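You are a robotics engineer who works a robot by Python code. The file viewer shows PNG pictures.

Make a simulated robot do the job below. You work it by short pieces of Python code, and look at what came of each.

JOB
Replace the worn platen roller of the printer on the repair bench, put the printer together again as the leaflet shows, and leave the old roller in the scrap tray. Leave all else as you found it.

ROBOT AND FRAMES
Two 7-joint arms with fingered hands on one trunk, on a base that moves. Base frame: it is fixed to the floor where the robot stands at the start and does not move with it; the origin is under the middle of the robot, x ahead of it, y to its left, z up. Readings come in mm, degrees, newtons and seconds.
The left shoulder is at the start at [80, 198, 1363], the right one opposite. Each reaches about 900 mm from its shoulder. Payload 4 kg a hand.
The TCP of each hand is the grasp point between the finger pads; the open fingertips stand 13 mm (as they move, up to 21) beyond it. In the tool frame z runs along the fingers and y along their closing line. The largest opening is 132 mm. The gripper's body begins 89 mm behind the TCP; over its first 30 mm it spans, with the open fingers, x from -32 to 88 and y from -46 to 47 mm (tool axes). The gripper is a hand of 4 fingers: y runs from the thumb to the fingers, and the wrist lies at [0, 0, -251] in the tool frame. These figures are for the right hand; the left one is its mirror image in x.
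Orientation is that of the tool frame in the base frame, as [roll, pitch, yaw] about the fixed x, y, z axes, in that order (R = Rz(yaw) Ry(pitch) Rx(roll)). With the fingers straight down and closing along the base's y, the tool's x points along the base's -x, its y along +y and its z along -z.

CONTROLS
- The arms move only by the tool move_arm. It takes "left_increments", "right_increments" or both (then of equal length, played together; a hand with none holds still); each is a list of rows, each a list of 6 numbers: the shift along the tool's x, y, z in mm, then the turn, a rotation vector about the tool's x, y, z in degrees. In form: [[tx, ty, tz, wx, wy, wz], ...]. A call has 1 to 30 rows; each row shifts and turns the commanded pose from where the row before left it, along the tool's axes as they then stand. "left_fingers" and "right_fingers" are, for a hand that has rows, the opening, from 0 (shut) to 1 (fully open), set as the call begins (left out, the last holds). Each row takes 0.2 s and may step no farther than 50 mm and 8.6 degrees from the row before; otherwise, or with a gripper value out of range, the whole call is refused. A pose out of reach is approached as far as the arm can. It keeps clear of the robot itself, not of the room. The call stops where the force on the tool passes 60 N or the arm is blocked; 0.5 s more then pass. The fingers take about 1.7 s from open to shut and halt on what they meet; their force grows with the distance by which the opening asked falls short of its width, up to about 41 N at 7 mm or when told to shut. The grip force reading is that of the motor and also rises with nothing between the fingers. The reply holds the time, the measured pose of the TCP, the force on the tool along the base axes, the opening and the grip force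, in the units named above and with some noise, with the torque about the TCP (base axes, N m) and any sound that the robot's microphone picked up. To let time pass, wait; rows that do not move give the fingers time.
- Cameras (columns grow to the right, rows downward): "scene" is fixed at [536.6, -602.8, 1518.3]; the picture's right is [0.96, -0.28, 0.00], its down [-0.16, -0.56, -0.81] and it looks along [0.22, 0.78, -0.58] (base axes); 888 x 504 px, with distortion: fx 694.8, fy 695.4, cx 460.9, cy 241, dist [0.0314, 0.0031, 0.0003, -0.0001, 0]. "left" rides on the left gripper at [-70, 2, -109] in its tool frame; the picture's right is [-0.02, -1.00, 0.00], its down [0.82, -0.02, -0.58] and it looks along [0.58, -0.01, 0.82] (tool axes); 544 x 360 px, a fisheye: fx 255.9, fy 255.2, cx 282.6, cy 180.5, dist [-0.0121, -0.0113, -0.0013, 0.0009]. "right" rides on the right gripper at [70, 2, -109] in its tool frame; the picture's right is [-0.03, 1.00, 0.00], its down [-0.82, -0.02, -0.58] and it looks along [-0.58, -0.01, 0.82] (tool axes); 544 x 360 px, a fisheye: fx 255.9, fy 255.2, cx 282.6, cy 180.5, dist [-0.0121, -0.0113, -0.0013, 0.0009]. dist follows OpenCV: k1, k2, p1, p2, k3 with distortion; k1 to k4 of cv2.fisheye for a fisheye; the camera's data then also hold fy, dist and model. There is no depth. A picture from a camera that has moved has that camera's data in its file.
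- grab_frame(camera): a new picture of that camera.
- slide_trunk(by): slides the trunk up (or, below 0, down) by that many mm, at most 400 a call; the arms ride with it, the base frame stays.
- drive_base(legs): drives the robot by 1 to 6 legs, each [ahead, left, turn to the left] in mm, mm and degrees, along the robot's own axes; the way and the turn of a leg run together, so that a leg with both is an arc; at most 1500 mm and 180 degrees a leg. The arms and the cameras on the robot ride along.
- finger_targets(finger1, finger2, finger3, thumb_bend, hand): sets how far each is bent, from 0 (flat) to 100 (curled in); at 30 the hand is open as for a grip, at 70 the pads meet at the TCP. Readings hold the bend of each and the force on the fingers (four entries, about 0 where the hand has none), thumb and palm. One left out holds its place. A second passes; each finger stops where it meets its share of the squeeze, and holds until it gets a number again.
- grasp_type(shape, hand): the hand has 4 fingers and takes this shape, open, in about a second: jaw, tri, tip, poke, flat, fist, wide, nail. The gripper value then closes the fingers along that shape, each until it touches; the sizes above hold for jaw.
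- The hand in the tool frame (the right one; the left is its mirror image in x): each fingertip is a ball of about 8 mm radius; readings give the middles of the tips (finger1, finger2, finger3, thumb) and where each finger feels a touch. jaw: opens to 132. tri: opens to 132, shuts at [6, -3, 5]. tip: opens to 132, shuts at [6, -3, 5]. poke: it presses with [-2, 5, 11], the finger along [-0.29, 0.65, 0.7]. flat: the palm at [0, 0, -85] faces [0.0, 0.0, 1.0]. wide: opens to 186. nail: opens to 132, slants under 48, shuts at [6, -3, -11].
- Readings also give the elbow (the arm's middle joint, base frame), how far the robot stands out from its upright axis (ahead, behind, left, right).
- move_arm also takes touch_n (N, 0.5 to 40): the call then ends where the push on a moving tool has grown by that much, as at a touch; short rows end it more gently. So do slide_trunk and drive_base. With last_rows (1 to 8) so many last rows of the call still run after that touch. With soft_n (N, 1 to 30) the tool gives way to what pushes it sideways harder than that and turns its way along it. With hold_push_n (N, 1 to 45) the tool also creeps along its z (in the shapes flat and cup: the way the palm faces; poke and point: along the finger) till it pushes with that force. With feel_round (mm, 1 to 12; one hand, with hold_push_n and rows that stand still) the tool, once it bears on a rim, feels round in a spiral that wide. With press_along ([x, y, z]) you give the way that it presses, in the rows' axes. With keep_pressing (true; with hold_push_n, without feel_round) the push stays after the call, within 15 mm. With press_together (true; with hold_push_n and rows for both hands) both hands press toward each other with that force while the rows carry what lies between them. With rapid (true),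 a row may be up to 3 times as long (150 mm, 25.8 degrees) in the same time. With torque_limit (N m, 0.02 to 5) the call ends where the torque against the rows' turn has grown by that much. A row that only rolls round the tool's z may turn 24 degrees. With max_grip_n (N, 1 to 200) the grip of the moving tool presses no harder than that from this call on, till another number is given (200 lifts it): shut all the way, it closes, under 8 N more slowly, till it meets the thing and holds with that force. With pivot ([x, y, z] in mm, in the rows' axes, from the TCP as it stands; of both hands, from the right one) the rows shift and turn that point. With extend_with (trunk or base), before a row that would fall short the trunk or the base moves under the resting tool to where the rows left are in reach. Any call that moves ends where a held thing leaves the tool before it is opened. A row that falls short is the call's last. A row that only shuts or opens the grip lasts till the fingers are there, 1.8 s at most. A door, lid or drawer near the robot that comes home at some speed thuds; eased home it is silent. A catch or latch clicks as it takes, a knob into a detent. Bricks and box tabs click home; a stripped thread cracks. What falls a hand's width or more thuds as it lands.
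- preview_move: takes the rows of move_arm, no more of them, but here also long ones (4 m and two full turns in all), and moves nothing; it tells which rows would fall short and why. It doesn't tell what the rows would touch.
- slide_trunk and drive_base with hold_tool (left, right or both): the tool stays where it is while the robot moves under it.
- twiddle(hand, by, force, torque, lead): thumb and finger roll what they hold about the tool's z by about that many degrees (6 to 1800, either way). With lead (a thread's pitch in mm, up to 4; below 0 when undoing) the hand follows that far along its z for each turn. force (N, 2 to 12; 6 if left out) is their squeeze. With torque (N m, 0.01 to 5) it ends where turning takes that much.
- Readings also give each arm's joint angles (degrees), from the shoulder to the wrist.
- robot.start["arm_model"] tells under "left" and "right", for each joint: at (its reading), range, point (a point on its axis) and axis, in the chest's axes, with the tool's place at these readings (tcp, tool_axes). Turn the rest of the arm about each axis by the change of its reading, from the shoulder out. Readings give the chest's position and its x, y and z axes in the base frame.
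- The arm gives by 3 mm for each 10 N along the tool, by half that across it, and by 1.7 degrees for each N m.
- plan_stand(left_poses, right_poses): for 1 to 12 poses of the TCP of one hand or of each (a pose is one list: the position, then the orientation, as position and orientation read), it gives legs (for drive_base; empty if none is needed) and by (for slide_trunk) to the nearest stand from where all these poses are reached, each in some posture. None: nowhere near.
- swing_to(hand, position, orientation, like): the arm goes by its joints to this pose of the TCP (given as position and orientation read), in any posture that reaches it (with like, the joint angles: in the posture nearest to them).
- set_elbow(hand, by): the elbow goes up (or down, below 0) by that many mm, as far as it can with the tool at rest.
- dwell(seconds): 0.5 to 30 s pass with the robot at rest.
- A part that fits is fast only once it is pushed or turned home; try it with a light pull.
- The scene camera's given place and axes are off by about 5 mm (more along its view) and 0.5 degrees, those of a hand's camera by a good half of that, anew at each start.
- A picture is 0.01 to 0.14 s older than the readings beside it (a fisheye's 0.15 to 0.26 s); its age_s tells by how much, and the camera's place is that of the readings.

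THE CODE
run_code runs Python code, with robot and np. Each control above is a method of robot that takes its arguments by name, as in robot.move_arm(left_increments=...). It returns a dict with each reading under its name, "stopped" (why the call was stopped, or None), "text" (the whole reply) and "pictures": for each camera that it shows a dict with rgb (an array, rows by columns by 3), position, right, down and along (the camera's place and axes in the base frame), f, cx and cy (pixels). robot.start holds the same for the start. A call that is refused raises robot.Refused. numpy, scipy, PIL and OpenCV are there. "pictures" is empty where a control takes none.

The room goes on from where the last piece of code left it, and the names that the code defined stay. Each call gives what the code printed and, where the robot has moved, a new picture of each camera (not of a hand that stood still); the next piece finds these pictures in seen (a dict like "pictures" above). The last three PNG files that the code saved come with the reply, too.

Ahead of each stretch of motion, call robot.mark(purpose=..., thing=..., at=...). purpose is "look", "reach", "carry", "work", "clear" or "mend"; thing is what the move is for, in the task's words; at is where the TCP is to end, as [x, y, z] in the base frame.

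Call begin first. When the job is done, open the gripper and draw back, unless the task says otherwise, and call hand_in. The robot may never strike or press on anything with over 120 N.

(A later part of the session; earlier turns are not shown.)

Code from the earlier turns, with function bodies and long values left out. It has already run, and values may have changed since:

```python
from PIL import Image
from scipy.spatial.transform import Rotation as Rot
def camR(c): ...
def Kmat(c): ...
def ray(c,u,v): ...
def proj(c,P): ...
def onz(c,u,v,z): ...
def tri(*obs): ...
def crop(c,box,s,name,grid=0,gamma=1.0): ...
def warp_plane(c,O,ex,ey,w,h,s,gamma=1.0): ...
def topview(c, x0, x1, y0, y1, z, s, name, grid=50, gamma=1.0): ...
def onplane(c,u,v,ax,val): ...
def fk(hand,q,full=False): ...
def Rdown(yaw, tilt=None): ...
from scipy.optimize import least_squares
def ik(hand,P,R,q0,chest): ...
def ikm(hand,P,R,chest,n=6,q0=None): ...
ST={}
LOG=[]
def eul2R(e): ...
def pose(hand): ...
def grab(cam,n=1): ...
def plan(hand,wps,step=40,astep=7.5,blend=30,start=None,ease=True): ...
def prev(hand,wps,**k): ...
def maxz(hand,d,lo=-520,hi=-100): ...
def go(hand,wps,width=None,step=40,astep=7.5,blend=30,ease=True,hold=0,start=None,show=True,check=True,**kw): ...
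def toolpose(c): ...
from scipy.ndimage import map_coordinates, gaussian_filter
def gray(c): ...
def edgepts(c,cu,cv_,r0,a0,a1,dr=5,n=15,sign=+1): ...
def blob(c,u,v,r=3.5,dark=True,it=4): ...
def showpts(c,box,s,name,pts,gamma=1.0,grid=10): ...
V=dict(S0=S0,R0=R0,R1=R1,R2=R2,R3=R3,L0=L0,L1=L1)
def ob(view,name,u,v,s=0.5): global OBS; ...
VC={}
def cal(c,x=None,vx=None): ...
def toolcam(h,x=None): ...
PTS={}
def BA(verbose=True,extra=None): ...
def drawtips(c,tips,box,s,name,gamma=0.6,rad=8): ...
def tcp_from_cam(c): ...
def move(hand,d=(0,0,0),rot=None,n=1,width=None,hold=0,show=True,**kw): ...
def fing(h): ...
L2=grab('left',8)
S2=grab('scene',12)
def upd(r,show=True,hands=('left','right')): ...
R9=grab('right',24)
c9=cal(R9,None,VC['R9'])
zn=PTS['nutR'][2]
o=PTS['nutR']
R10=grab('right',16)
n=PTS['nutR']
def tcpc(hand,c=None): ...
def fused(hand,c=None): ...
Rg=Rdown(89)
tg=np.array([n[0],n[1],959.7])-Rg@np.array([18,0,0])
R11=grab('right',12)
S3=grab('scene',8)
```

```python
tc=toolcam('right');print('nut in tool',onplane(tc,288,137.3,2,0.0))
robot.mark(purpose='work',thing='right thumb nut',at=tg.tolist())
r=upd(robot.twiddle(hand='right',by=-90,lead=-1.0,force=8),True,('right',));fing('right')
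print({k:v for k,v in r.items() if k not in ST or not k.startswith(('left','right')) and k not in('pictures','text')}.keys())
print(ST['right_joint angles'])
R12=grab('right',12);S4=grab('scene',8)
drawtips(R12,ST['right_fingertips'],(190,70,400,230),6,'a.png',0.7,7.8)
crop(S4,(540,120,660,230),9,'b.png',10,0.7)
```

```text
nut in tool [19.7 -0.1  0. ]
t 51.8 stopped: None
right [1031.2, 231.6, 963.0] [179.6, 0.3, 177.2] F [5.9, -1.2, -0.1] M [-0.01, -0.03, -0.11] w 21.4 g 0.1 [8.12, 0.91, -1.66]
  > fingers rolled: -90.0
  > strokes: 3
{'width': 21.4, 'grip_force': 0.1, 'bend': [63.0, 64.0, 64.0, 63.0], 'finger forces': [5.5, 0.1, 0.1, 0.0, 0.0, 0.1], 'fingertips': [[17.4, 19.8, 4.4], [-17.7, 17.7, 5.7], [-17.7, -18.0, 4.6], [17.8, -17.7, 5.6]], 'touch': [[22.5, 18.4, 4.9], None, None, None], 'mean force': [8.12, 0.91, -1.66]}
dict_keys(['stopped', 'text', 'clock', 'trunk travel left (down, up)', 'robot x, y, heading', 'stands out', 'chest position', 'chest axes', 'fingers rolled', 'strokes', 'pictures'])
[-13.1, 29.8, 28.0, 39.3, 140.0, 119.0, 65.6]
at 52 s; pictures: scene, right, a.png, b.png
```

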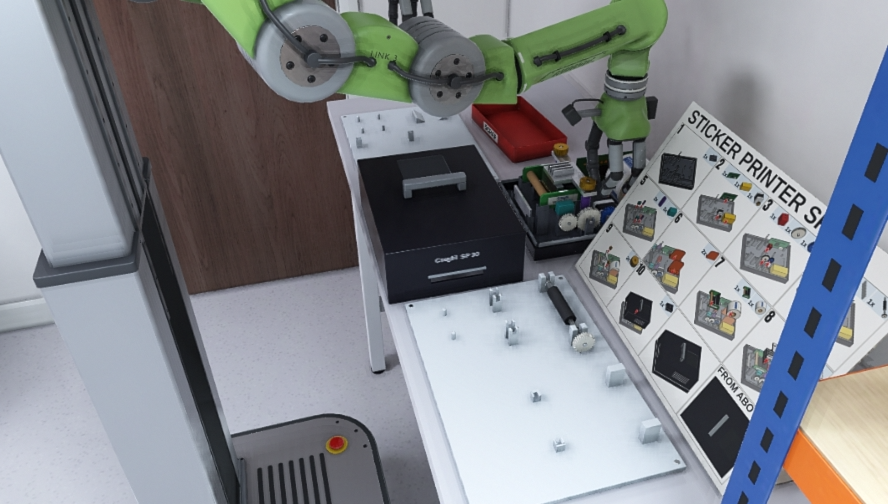

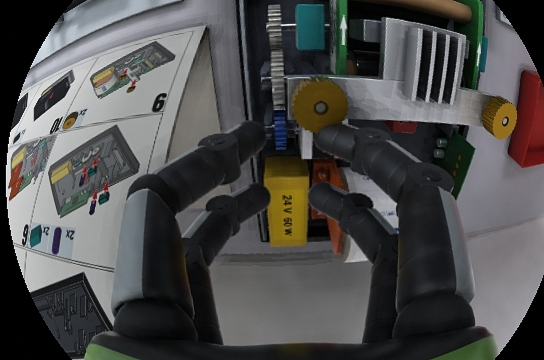

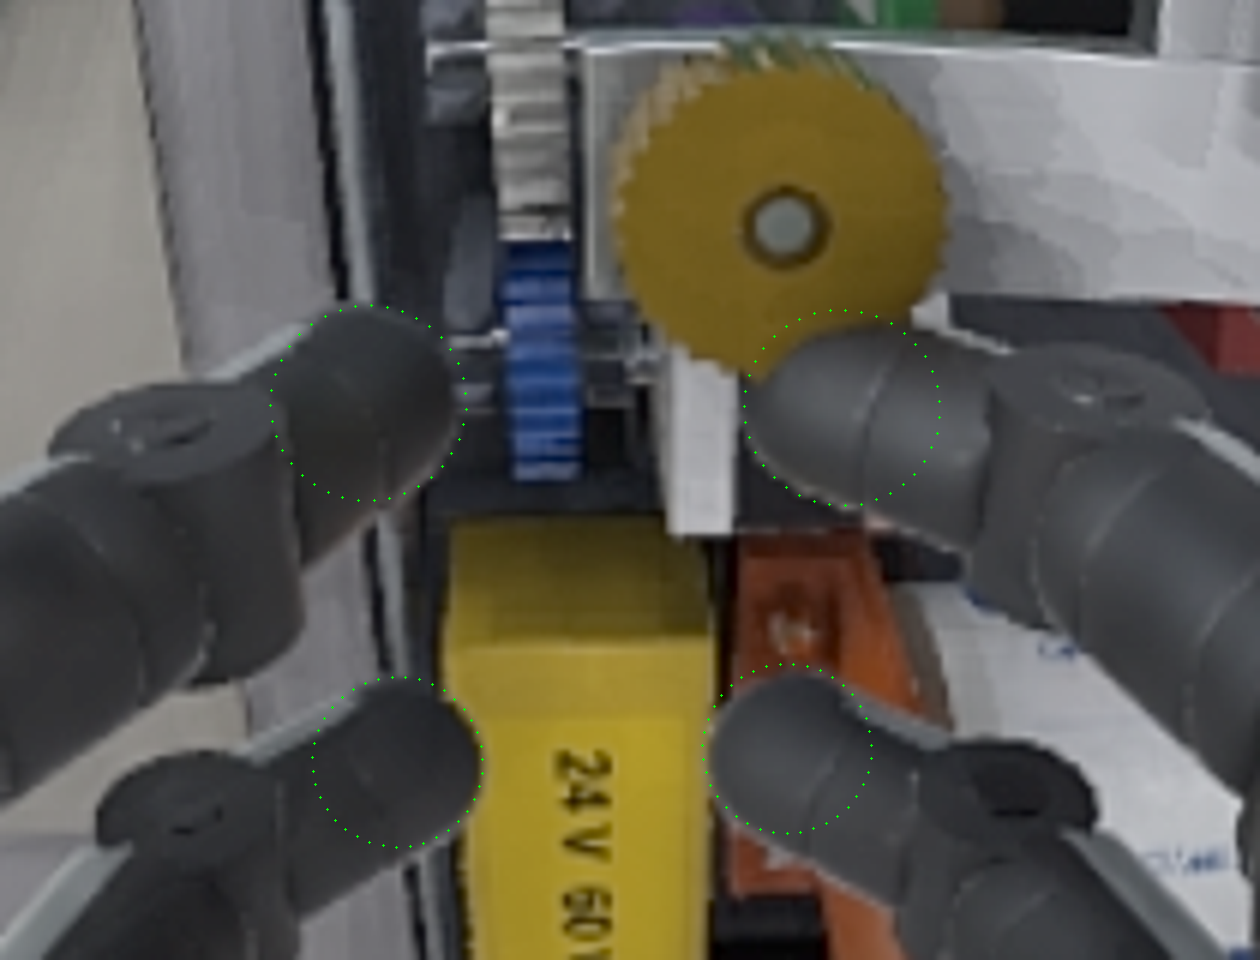

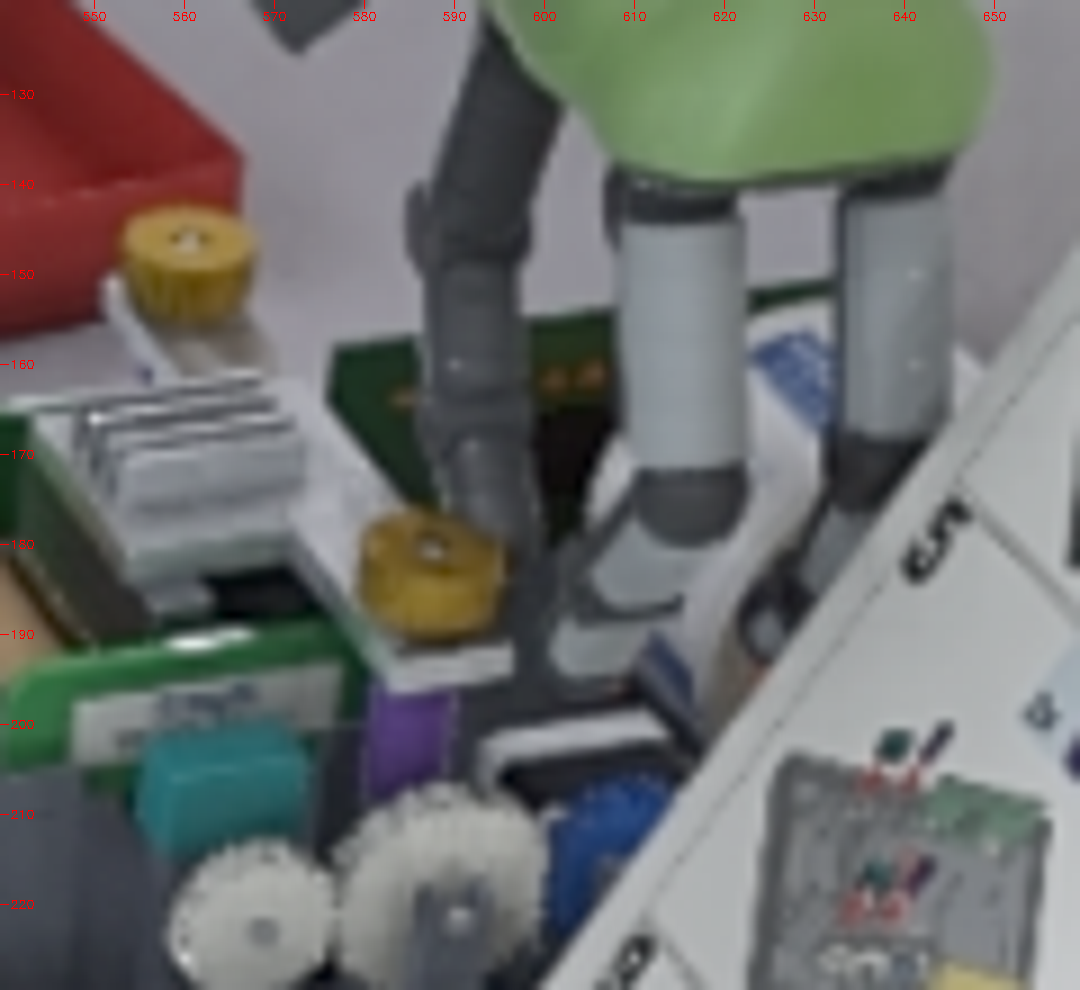

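```python
import time
robot.mark(purpose='mend',thing='right thumb nut',at=[997,230,985])
P,R=pose('right')
Rg=Rdown(82);tg=np.array([998,247,985.])-Rg@np.array([18,0,0])
r=go('right',[(P+[4,-1,3],R,3),(P+[3,-1,24],R,6),(tg,Rg)],width=41,step=12,hold=2);fing('right');print(ST['right_joint angles'])
R13=grab('right',16);S5=grab('scene',12);V['R13']=R13;V['S5']=S5
crop(R13,(160,20,420,220),5.5,'a.png',10,0.7)
crop(S5,(490,120,660,270),8,'b.png',10,0.7)
```

```text
t 55.7 stopped: None
right [992.3, 230.7, 982.0] [-179.6, 0.0, 82.1] F [0.5, 0.2, 0.2] M [0.02, -0.04, -0.01] w 41.6 g 0.0 [-0.31, 0.03, 0.09]
{'width': 41.6, 'grip_force': 0.0, 'bend': [58.0, 57.0, 58.0, 57.0], 'finger forces': [0.1, 0.0, 0.0, 0.0, 0.1, 0.0], 'fingertips': [[17.3, 29.1, 5.2], [-18.5, 29.5, 6.0], [-17.6, -28.5, 5.3], [17.6, -27.7, 4.6]], 'mean force': [-0.31, 0.03, 0.09]}
[-13.9, 23.0, 26.1, 57.6, 128.8, 136.4, 150.5]
at 56 s; pictures: scene, right, a.png, b.png
```

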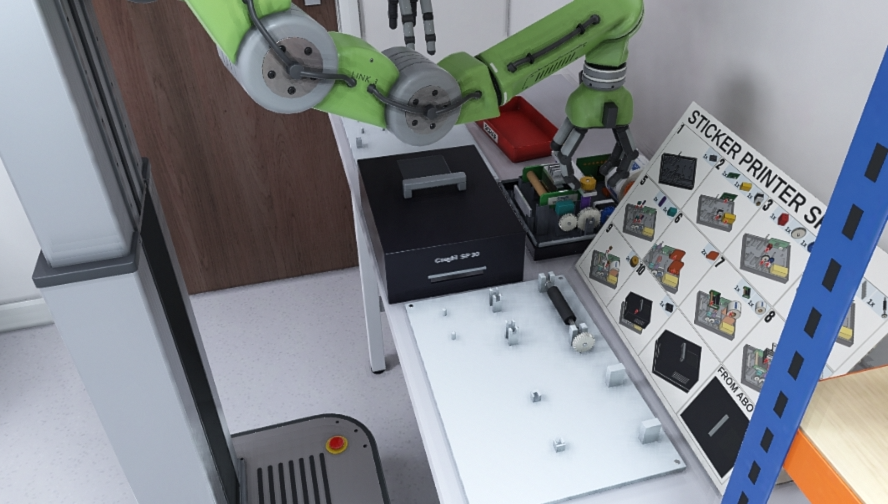

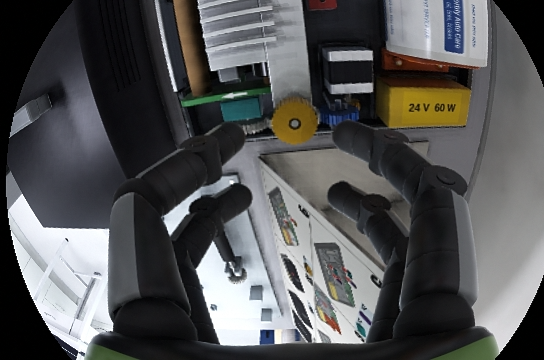

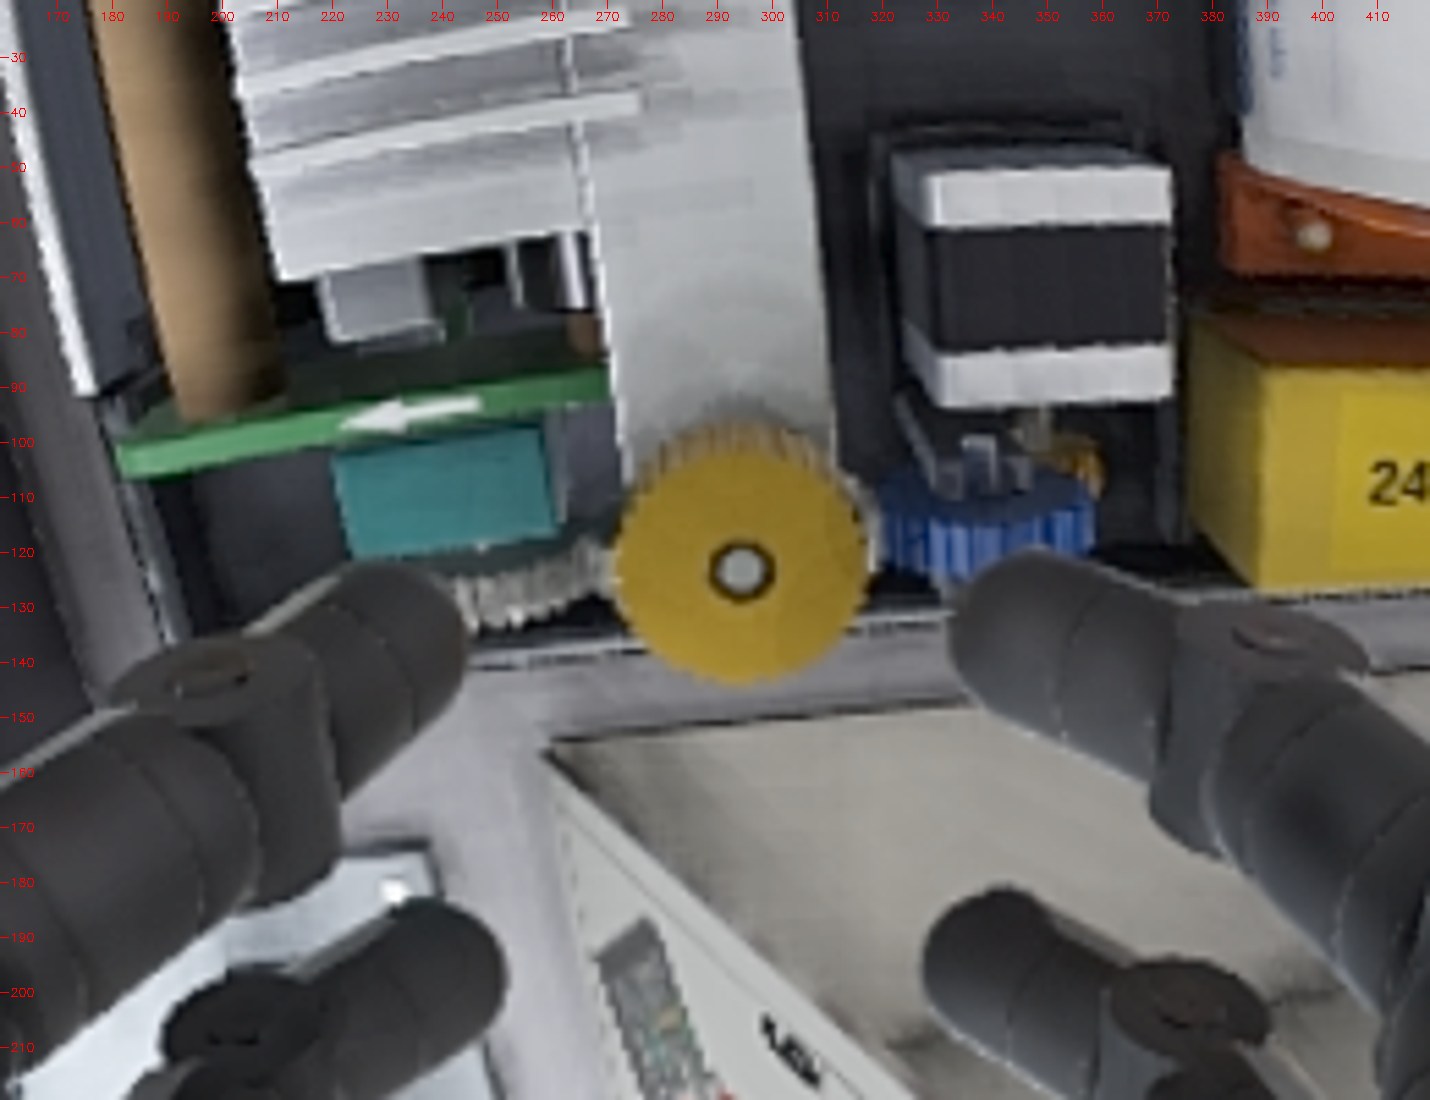

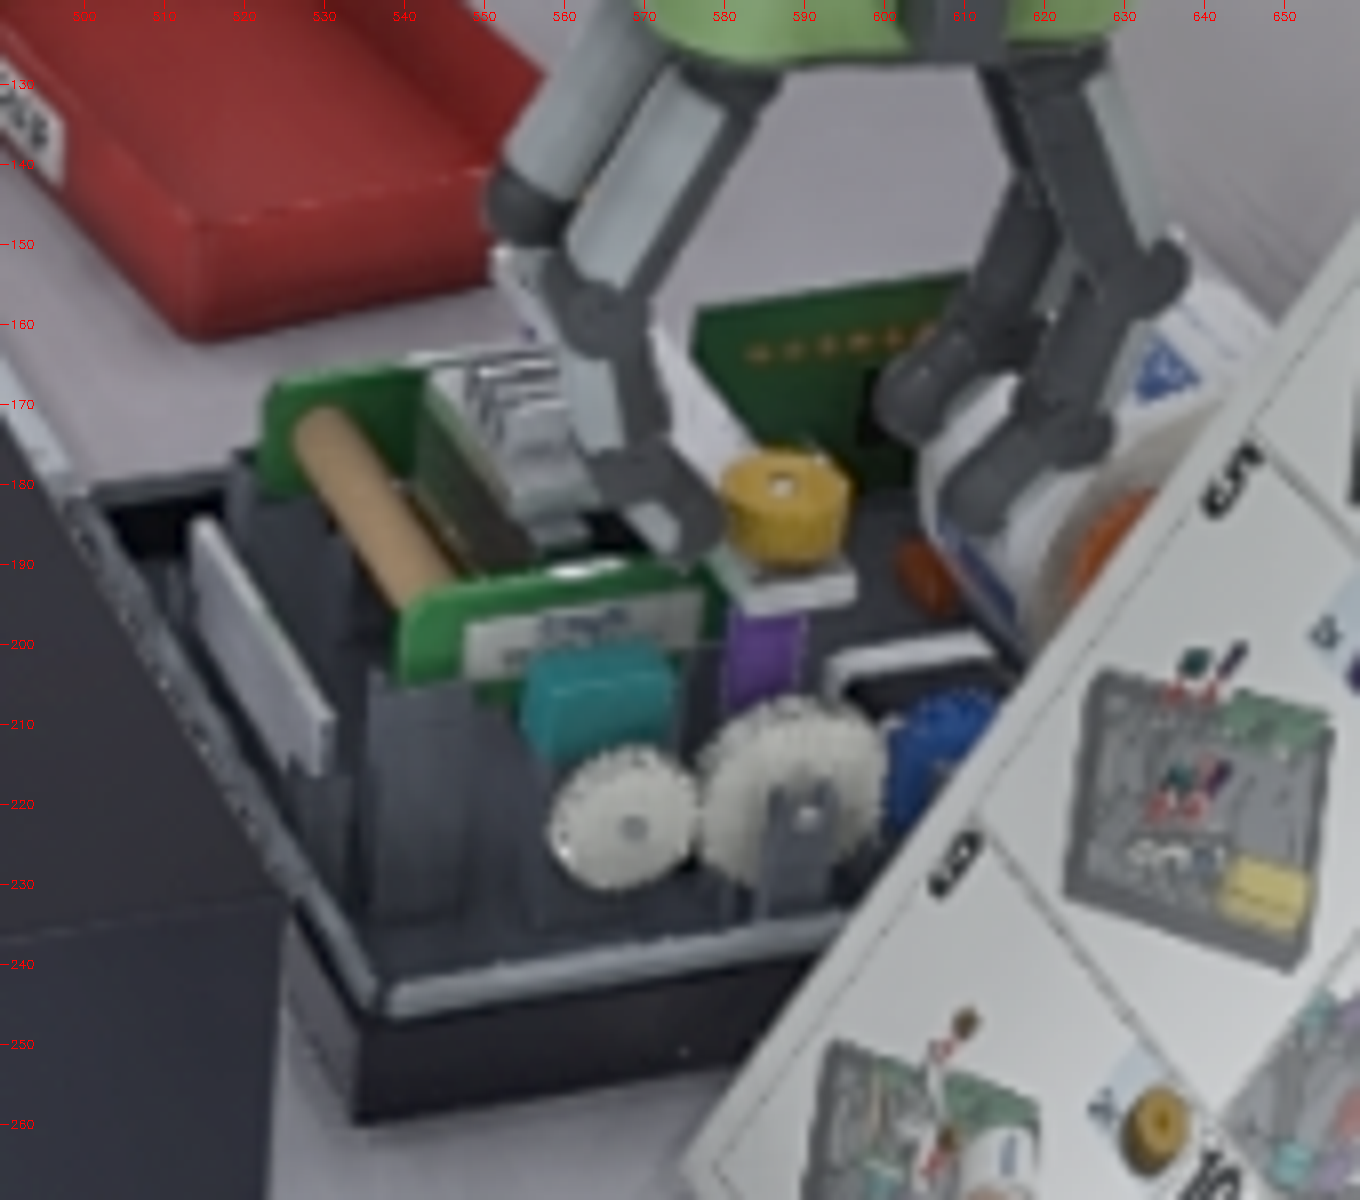

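```python
def ringfit(c,u,v,rad=3.2,z=959.5):
    """centre of the dark ring in a nut's top: darkest circle"""
    g=gray(c);best=None;cc=cal(c);P=onz(cc,u,v,z);th=np.linspace(0,2*np.pi,48,endpoint=False)
    def f(x):
        uv=proj(cc,np.c_[x[0]+rad*np.cos(th),x[1]+rad*np.sin(th),np.full(48,z)])
        return map_coordinates(g,[uv[:,1],uv[:,0]],order=1).mean()
    from scipy.optimize import minimize
    s=minimize(f,P[:2],method='Nelder-Mead',options=dict(xatol=.02,fatol=.01,initial_simplex=[P[:2],P[:2]+[.5,0],P[:2]+[0,.5]]))
    return proj(cc,[*s.x,z])[0]
uv=ringfit(R13,294.5,123.5,2.8);print(uv)
print(onz(cal(R13),*uv,959.5),tri((cal(R13),*uv),(cal(S5),587.4,180.3)),onz(cal(S5),587.4,180.3,959.5),onz(cal(S2),589.3,179.7,959.5),onz(cal(R11),*ringfit(R11,288,137.3,2.8),959.5))
nt=onplane(toolcam('right'),*uv,2,982-959.5);print('nut in tool',nt)
P,R=fused('right',R13);print(P,P+R@nt)
n=P+R@nt;Rg=Rdown(82);tg=np.array([n[0],n[1],959.7])-Rg@np.array([18,0,0])
robot.mark(purpose='reach',thing='right thumb nut',at=tg.tolist())
r=go('right',[(tg+[0,0,12],Rg,6),(tg,None)],step=10,hold=1,start=(P,R),width=38)
R14=grab('right',12);uv=ringfit(R14,288,139,2.8);print(uv,'nut in tool',onplane(toolcam('right'),*uv,2,fused('right',R14)[0][2]-959.5),fused('right',R14)[0])
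drawtips(R14,ST['right_fingertips'],(190,70,400,230),6,'a.png',0.7,7.8)
```

```text
[294.3 123.4]
[997.4 245.5 959.5] (array([996.9, 246. , 960. ]), [0.5, 0.5]) [996.8 246.9 959.5] [1000.4  247.7  959.5] [1000.5  248.6  959.5]
nut in tool [17.3  3.6 22.5]
[992.  229.7 981.7] [997.7 246.3 959.2]
t 57.0 stopped: None
right [994.8, 229.4, 961.8] [179.9, -0.3, 82.1] F [0.4, -0.5, -0.7] M [0.0, 0.01, 0.02] w 38.0 g 0.1 
[288.4 138.3] nut in tool [18.1  0.1  2.2] [994.6 228.7 961.7]
at 57 s; pictures: scene, right, a.png
```

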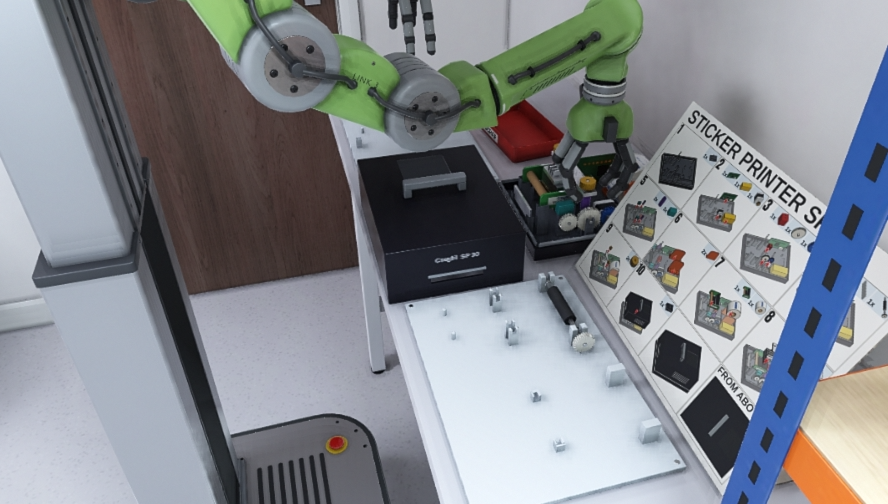

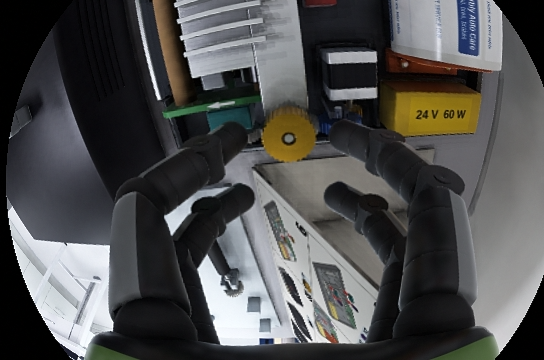

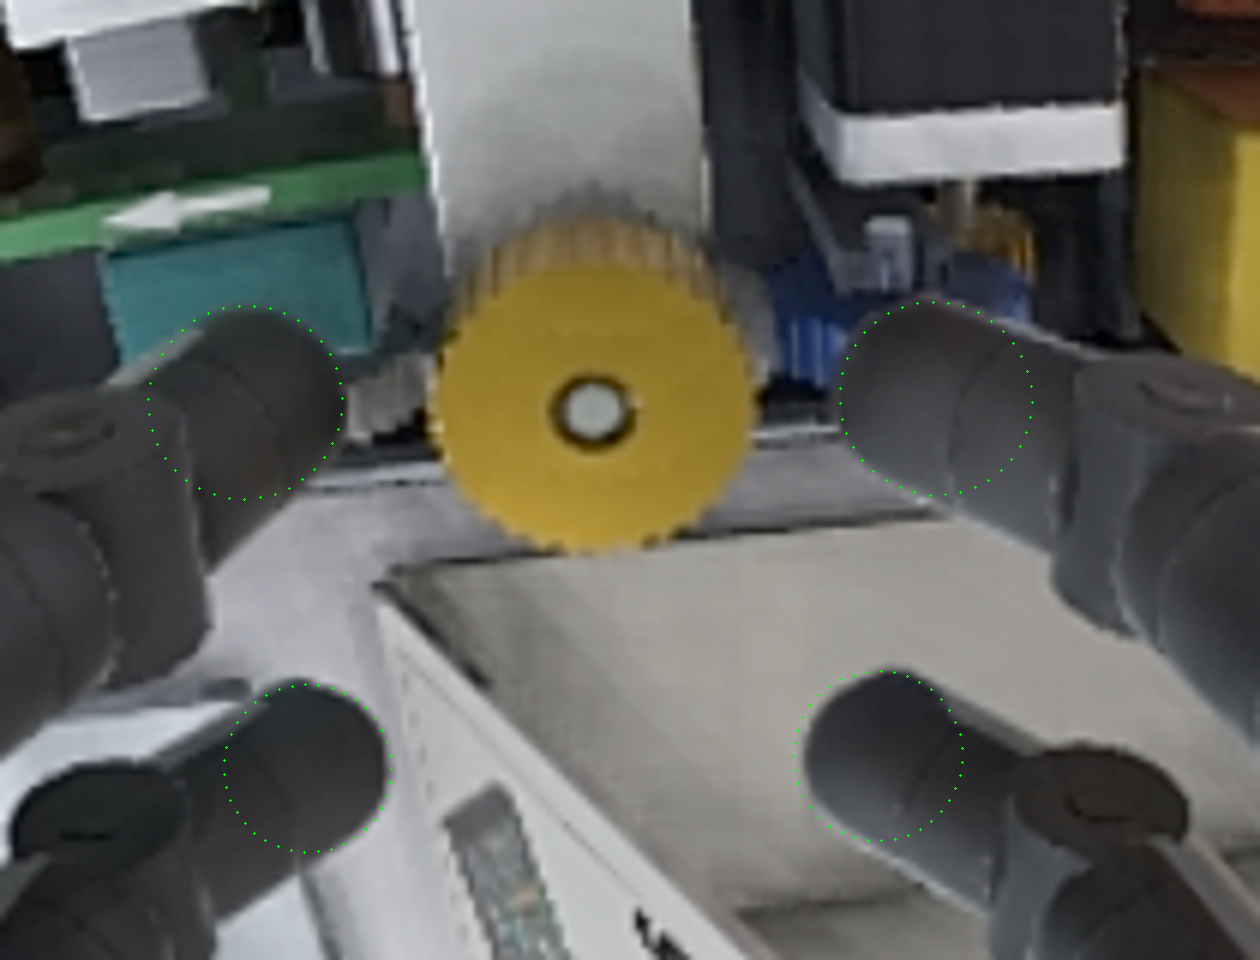

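```python
for l in LOG[1:]: print(l['clock'],l['left_position'],l['chest position'],l['chest axes'][2],l['left_joint angles'])
def yellowness(c):
    f=c.get('f32',c['rgb'].astype(np.float32));return (f[...,0]+f[...,1])/2-f[...,2]
def nutrim(c,u,v,rpx,a0=-15,a1=195,n=60):
    g=gaussian_filter(yellowness(c),0.5);out=[]
    for a in np.radians(np.linspace(a0,a1,n)):
        rs=np.arange(rpx*0.7,rpx*1.25,0.1);us=u+rs*np.cos(a);vs=v+rs*np.sin(a)*0.93
        p=map_coordinates(g,[vs,us],order=1);hi=np.median(p[:20]);lo=p[-15:].mean()
        if hi-lo<25: continue
        k=np.argmax(p<(hi+lo)/2);out.append((us[k],vs[k]))
    return np.array(out)
def fitcircle(cam,pts,z=None,rad=None,x0=None):
    rs=[ray(cam,*p) for p in pts];o=rs[0][0];D=np.array([r[1] for r in rs])
    def f(x):
        zz=z if z is not None else x[2];rr=rad if rad is not None else x[2]
        Q=o+D*((zz-o[2])/D[:,2])[:,None];return np.hypot(Q[:,0]-x[0],Q[:,1]-x[1])-rr
    s=least_squares(f,x0,loss='soft_l1',f_scale=.3);return s.x,np.std(s.fun)
for nm,c,(u,v,rp) in (('R10',R10,(279.8,131.2,20)),('R11',R11,(288,137.3,27)),('R13',R13,(294.3,123.4,23)),('R14',R14,(288.4,138.3,27))):
    pts=nutrim(c,u,v,rp);x,e=fitcircle(cal(c),pts,z=959.5,x0=[1000,247,12.5])
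    x2,e2=fitcircle(toolcam('right'),pts,rad=12.5,x0=[18,0,5])
    print(nm,len(pts),x.round(2).tolist(),round(e,2),'tool',x2.round(2).tolist(),'tcpz',tcpc('right',c)[0][2].round(1))
```

```text
3.1 [805.0, 628.0, 1025.1] [406.1, 302.3, 1363.3] [-0.0006, -0.0007, 1.0] [22.0, -38.8, 95.3, 60.5, 70.4, -159.9, 138.4]
5.1 [806.7, 630.2, 1024.2] [408.5, 303.2, 1363.2] [0.0013, 0.0005, 1.0] [22.0, -38.6, 95.3, 60.4, 70.4, -159.9, 138.4]
8.7 [806.9, 630.6, 1024.0] [410.3, 303.4, 1367.8] [0.0024, 0.0009, 1.0] [22.1, -38.5, 93.7, 61.7, 69.8, -159.2, 137.7]
10.2 [806.9, 630.6, 1024.0] [410.4, 303.4, 1367.8] [0.0025, 0.0009, 1.0] [22.1, -38.5, 93.7, 61.7, 69.8, -159.2, 137.7]
11.9 [806.8, 630.6, 1024.1] [410.1, 303.4, 1367.8] [0.0023, 0.0009, 1.0] [22.1, -38.5, 93.7, 61.7, 69.8, -159.2, 137.7]
12.7 [806.9, 630.6, 1024.1] [410.4, 303.4, 1367.8] [0.0025, 0.0009, 1.0] [22.1, -38.5, 93.8, 61.7, 69.8, -159.2, 137.8]
14.9 [806.8, 628.9, 1024.2] [410.8, 304.9, 1368.4] [0.0032, 0.0009, 1.0] [22.1, -38.6, 93.8, 61.7, 69.8, -159.2, 137.7]
16.2 [807.6, 630.0, 1084.6] [412.0, 303.4, 1427.0] [0.0034, 0.001, 1.0] [22.1, -38.8, 94.3, 61.4, 69.8, -159.2, 137.7]
21.3 [807.3, 629.9, 1085.8] [408.4, 302.8, 1419.9] [0.0015, 0.0006, 1.0] [22.0, -38.8, 96.3, 59.9, 71.6, -161.2, 139.7]
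23.8 [807.6, 630.0, 1085.6] [408.6, 303.0, 1419.9] [0.0017, 0.0007, 1.0] [22.0, -38.7, 96.3, 59.9, 71.6, -161.2, 139.7]
24.4 [807.1, 629.8, 1085.9] [407.9, 302.8, 1420.0] [0.0012, 0.0005, 1.0] [22.0, -38.7, 96.2, 59.9, 71.6, -161.2, 139.6]
27.2 [807.3, 629.9, 1085.8] [407.9, 302.9, 1419.9] [0.0012, 0.0006, 1.0] [22.0, -38.6, 96.2, 59.8, 71.6, -161.2, 139.7]
29.7 [807.3, 630.1, 1085.8] [409.2, 303.3, 1425.1] [0.002, 0.0007, 1.0] [22.0, -38.5, 94.8, 61.1, 71.1, -160.6, 139.1]
30.6 [807.2, 630.0, 1085.8] [409.1, 303.3, 1425.1] [0.0019, 0.0007, 1.0] [22.0, -38.5, 94.8, 61.1, 71.1, -160.6, 139.1]
34.2 [807.1, 630.0, 1085.9] [410.4, 304.0, 1426.4] [0.0021, 0.0007, 1.0] [22.1, -38.5, 94.1, 61.6, 70.9, -160.4, 138.8]
35.7 [807.3, 630.0, 1085.8] [410.6, 303.9, 1426.4] [0.0023, 0.0006, 1.0] [22.1, -38.5, 94.1, 61.6, 70.9, -160.4, 138.8]
51.8 [807.8, 629.7, 1085.7] [410.0, 301.6, 1419.2] [0.0035, 0.0003, 1.0] [22.1, -39.2, 96.5, 60.4, 72.3, -161.9, 140.2]
55.7 [807.3, 630.0, 1085.8] [410.5, 303.5, 1417.5] [0.0023, 0.0006, 1.0] [22.1, -39.0, 96.4, 60.2, 72.3, -161.9, 140.2]
57.0 [807.3, 630.0, 1085.8] [410.5, 303.5, 1417.5] [0.0023, 0.0007, 1.0] [22.1, -39.0, 96.4, 60.2, 72.3, -161.9, 140.2]
R10 60 [1000.11, 248.94, 12.5] 0.1 tool [5.34, -4.72, 39.81] tcpz 999.3
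R11 60 [1000.54, 248.78, 12.09] 0.11 tool [18.29, -0.04, 3.1] tcpz 959.1
R13 60 [997.41, 245.71, 12.33] 0.1 tool [17.12, 3.62, 23.5] tcpz 981.4
R14 60 [997.07, 246.04, 12.5] 0.1 tool [18.19, 0.07, 2.26] tcpz 961.7
at 57 s; pictures: none, as the robot has not moved
```

```python
robot.mark(purpose='work',thing='right thumb nut',at=tg.tolist())
r=move('right',(0,0,-1.5),width=15,hold=6,max_grip_n=14);fing('right')
R15=grab('right',12);uv=ringfit(R15,288,141,2.8);print(uv,fused('right',R15)[0],tcpc('right',R15)[0])
print(fitcircle(toolcam('right'),nutrim(R15,*uv,27,35,145),rad=12.4,x0=[18,0,5]))
drawtips(R15,ST['right_fingertips'],(190,70,400,230),6,'a.png',0.7,7.8)
```

```text
t 58.7 stopped: None
right [994.8, 229.2, 959.8] [179.9, -0.3, 82.1] F [-1.3, -2.4, 0.6] M [0.03, 0.05, 0.02] w 19.6 g 14.1 [-0.13, -0.78, 0.28]
{'width': 19.6, 'grip_force': 14.1, 'bend': [65.0, 72.0, 72.0, 63.0], 'finger forces': [12.6, 0.0, 0.1, 0.0, 13.0, 0.1], 'fingertips': [[17.9, 17.1, 3.7], [-18.3, 6.1, -0.1], [-18.0, -6.3, 0.4], [18.6, -17.3, 4.5]], 'touch': [[19.1, 12.6, 4.0], None, None, [17.9, -12.8, 4.3]], 'mean force': [-0.13, -0.78, 0.28]}
[289.1 139.6] [994.7 229.4 959.5] [994.6 229.7 959.3]
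(array([17.4,  0.3,  1.7]), np.float64(0.08352941551581353))
at 59 s; pictures: scene, right, a.png
```

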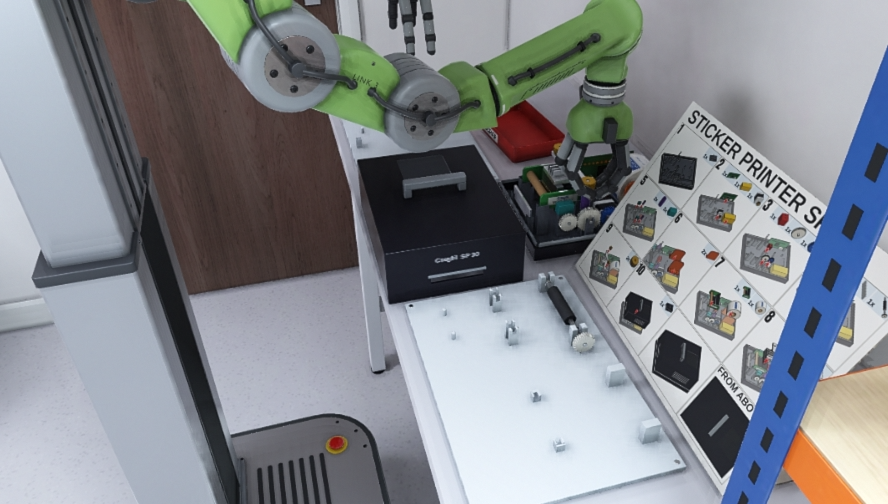

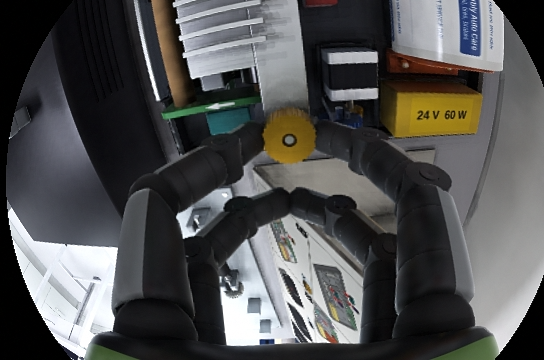

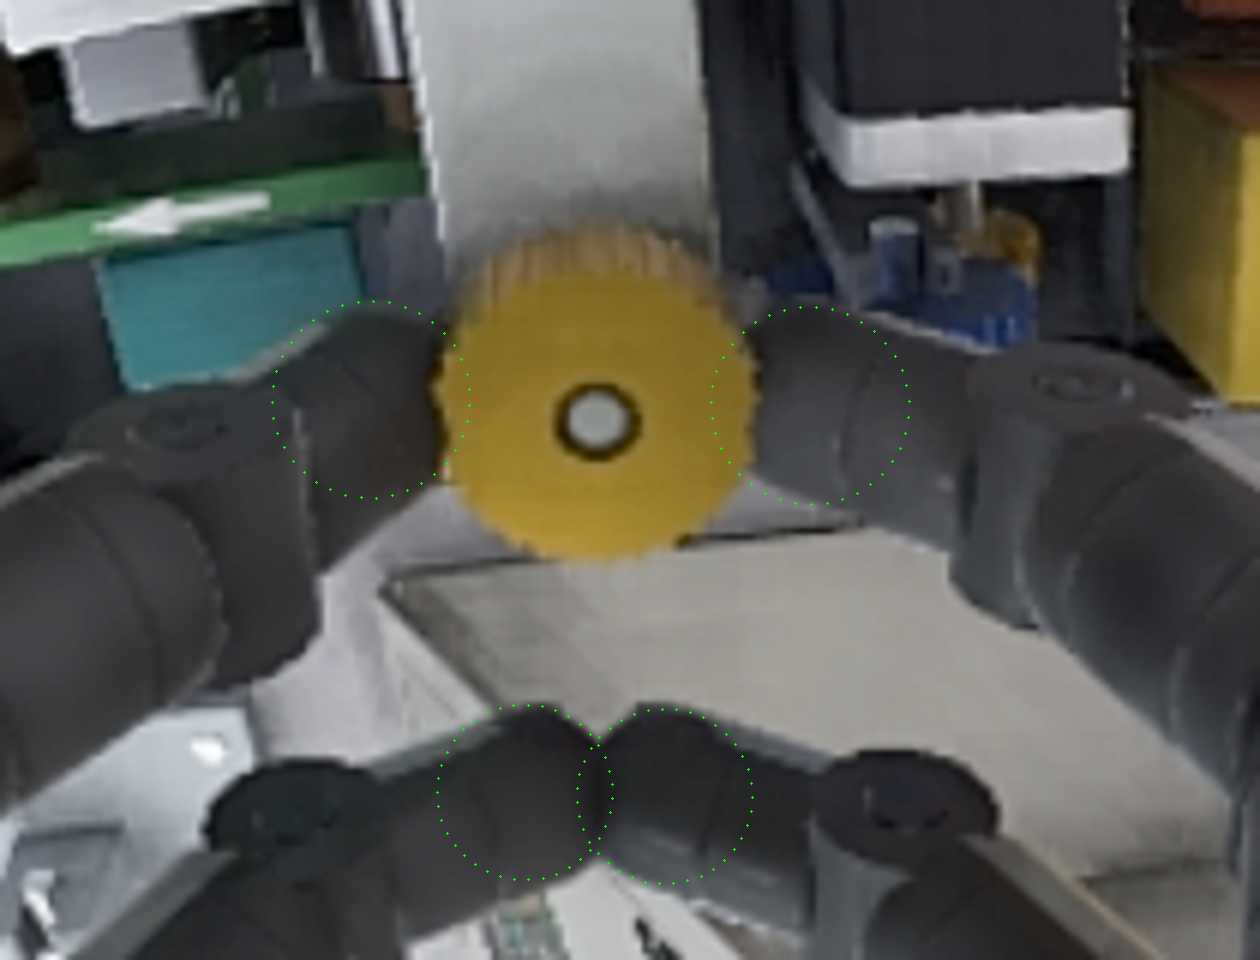

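```python
def turn(hand,deg,pivot,lead=0.0,per=8.0,hold=2,shift=(0,0),show=True,**kw):
    """deg about tool z (negative = undo); lead mm per turn along the way"""
    n=int(np.ceil(abs(deg)/per));w=np.ones(n)
    if n>=4: n+=1;w=np.ones(n);w[0]=w[-1]=.5
    w=w/w.sum()
    rows=[[shift[0]*k,shift[1]*k,lead*deg*k/360.,0,0,deg*k] for k in w]+[[0]*6]*hold
    return upd(robot.move_arm(**{hand+'_increments':rows},pivot=list(map(float,pivot)),**kw),show,(hand,))
r=turn('right',-45,[18,0.2,0],lead=1.0,per=6);fing('right')
R16=grab('right',8);uv=ringfit(R16,288,141,2.8);print(uv,fused('right',R16)[0])
P,R=fused('right',R16);print('pivot',P+R@np.array([18,0.2,0]))
drawtips(R16,ST['right_fingertips'],(190,70,400,230),6,'a.png',0.7,7.8)
```

```text
t 60.9 stopped: None
right [1009.6, 230.8, 960.0] [179.7, 0.1, 126.8] F [4.6, -2.9, 0.3] M [0.01, -0.02, -0.17] w 18.6 g 14.2 [4.0, -3.46, 0.39]
{'width': 18.6, 'grip_force': 14.2, 'bend': [65.0, 72.0, 72.0, 64.0], 'finger forces': [14.7, 0.1, 0.0, 0.1, 11.4, 0.0], 'fingertips': [[18.1, 17.3, 4.5], [-18.3, 6.1, -0.1], [-18.0, -6.3, 0.4], [18.5, -16.6, 5.3]], 'touch': [[19.3, 13.6, 6.5], None, None, [19.6, -11.8, 5.0]], 'mean force': [4.0, -3.46, 0.39]}
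[288.7 136.1] [1009.7  230.9  959.9]
pivot [999.1 245.5 959.9]
at 61 s; pictures: scene, right, a.png
```

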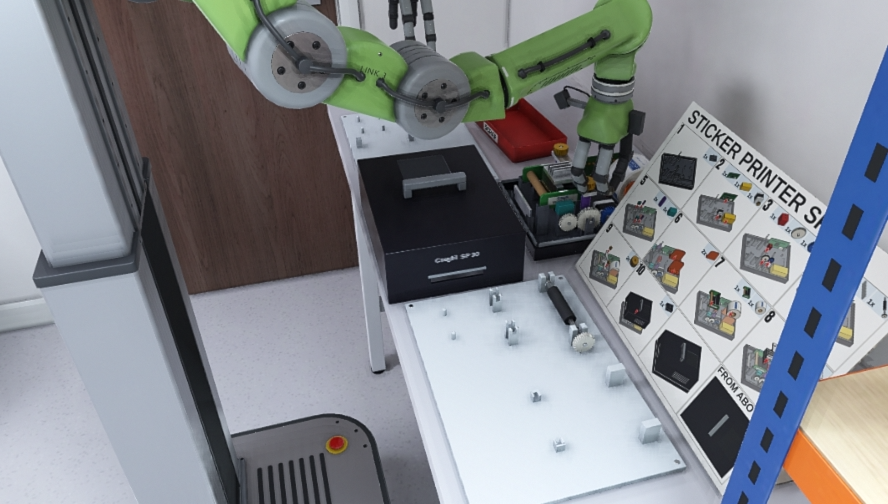

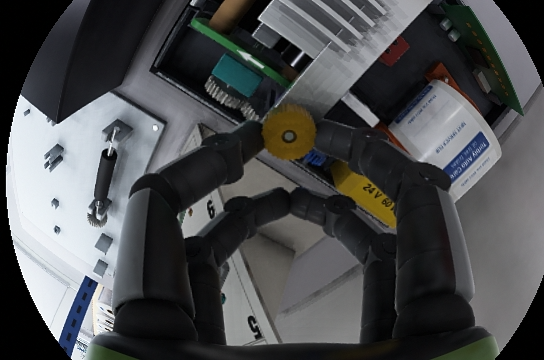

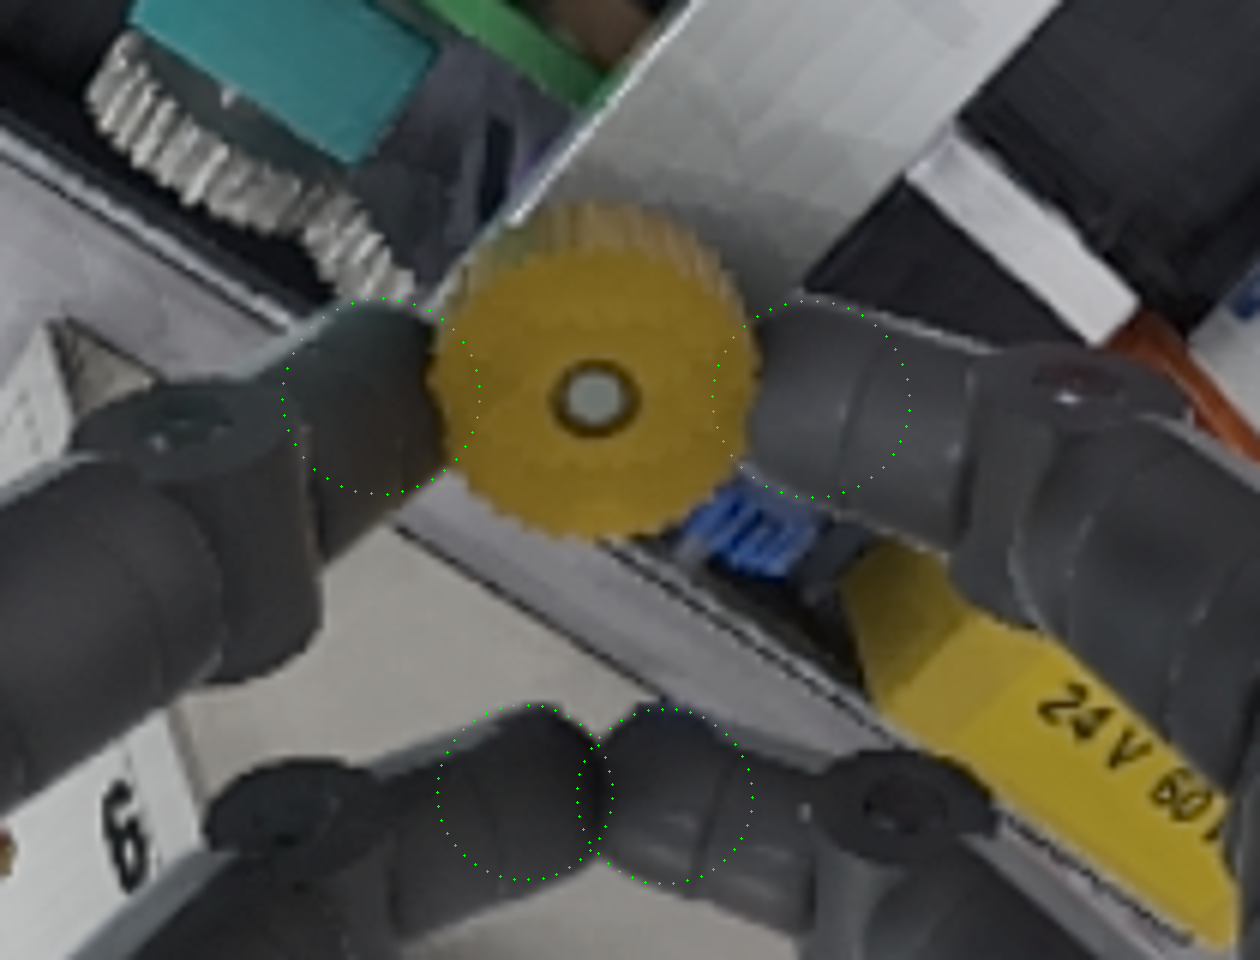

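```python
def knurl(c,uv,a0=25,a1=155,tool=False):
    cam=toolcam('right') if tool else cal(c)
    pts=nutrim(c,uv[0],uv[1],27,a0,a1,260)
    z=2 if tool else 959.5
    x,e=fitcircle(cam,pts,z=z,x0=list(onplane(cam,*uv,2,z)[:2])+[12.4])
    Q=np.array([onplane(cam,*p,2,z) for p in pts]);a=np.arctan2(Q[:,1]-x[1],Q[:,0]-x[0]);rr=np.hypot(Q[:,0]-x[0],Q[:,1]-x[1])-x[2]
    return a,rr
for nm,c,uv in (('R11',R11,(288,137.3)),('R14',R14,(288.4,138.3)),('R15',R15,(289.1,139.6)),('R16',R16,(288.7,136.1))):
    a,rr=knurl(c,uv)
    amp={N:np.mean(rr*np.exp(1j*N*a)) for N in range(16,64)};N=max(amp,key=lambda k:abs(amp[k]))
    print(nm,N,round(abs(amp[N]),3),{k:(round(abs(amp[k]),3),round(np.degrees(np.angle(amp[k]))/k,2)) for k in (30,32,36,40)})
ims=[np.array(Image.fromarray(c['rgb']).crop((255,100,325,170)).resize((700,700),Image.BICUBIC)) for c in (R15,R16)]
Image.fromarray(np.hstack(ims)).save('a.png')
```

```text
R11 30 0.045 {30: (np.float64(0.045), np.float64(-3.31)), 32: (np.float64(0.015), np.float64(2.38)), 36: (np.float64(0.005), np.float64(2.08)), 40: (np.float64(0.004), np.float64(-3.17))}
R14 30 0.05 {30: (np.float64(0.05), np.float64(1.83)), 32: (np.float64(0.016), np.float64(-4.34)), 36: (np.float64(0.004), np.float64(-3.98)), 40: (np.float64(0.006), np.float64(0.46))}
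R15 30 0.047 {30: (np.float64(0.047), np.float64(1.63)), 32: (np.float64(0.012), np.float64(-4.15)), 36: (np.float64(0.003), np.float64(4.3)), 40: (np.float64(0.001), np.float64(-0.26))}
R16 29 0.045 {30: (np.float64(0.04), np.float64(3.72)), 32: (np.float64(0.001), np.float64(-0.47)), 36: (np.float64(0.006), np.float64(4.96)), 40: (np.float64(0.005), np.float64(4.18))}
at 61 s; pictures: a.png
```

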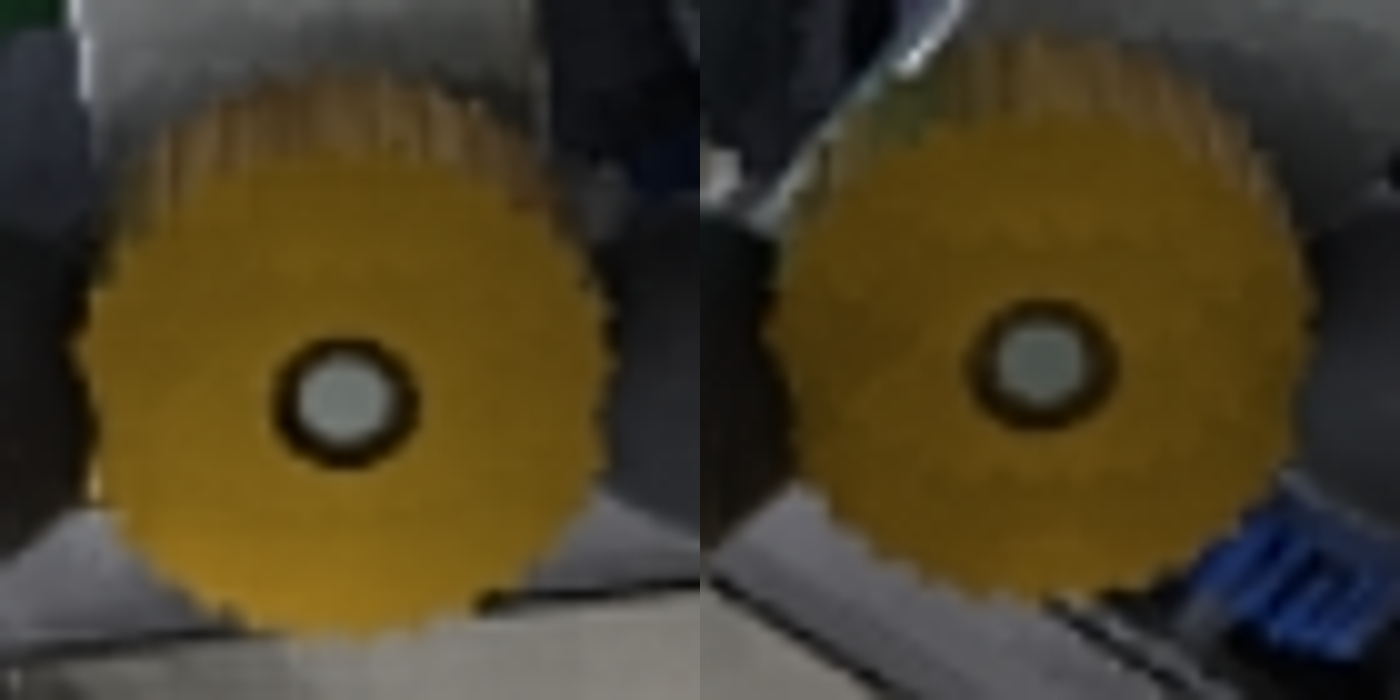

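```python
def nut_tool(c,uv0=(288.5,138),ztop=959.5,hand='right'):
    uv=ringfit(c,*uv0,2.8,ztop);P,R=fused(hand,c)
    return onplane(toolcam(hand),*uv,2,P[2]-ztop),uv
robot.mark(purpose='mend',thing='right thumb nut',at=[1008,232,958])
r=move('right',(0,0,0),width=32,hold=1)
c=grab('right',8);nt,uv=nut_tool(c);P,R=fused('right',c);print(nt,uv,P,P+R@nt)
d=R@np.array([nt[0]-18,nt[1],0]);d[2]=958.0-P[2];print(d)
r=move('right',d,hold=1)
c=grab('right',8);nt,uv=nut_tool(c);P,R=fused('right',c);print(nt,uv,P,P+R@nt)
print(fitcircle(toolcam('right'),nutrim(c,*uv,27,10,170),rad=12.4,x0=[18,0,5]))
drawtips(c,ST['right_fingertips'],(190,70,400,230),6,'a.png',0.7,7.8)
```

```text
t 63.1 stopped: None
right [1009.9, 230.4, 960.2] [179.7, 0.1, 126.8] F [0.4, 0.1, -0.9] M [-0.02, 0.0, 0.01] w 32.3 g 0.0 [0.54, -0.36, -0.14]
[20.6  0.2  0.6] [288.6 134.8] [1010.   230.6  960.1] [997.9 247.2 959.5]
[-1.4  2.2 -2.1]
t 63.8 stopped: None
right [1006.3, 236.3, 958.9] [179.9, 0.1, 127.3] F [0.9, 0.3, -0.6] M [0.02, -0.01, -0.01] w 32.5 g 0.0 
[20.1 -0.6 -1. ] [286.9 137.5] [1006.6  235.3  958.5] [994.  250.9 959.5]
(array([15.3,  0.4, -0.8]), np.float64(0.10591077566227264))
at 64 s; pictures: scene, right, a.png
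```

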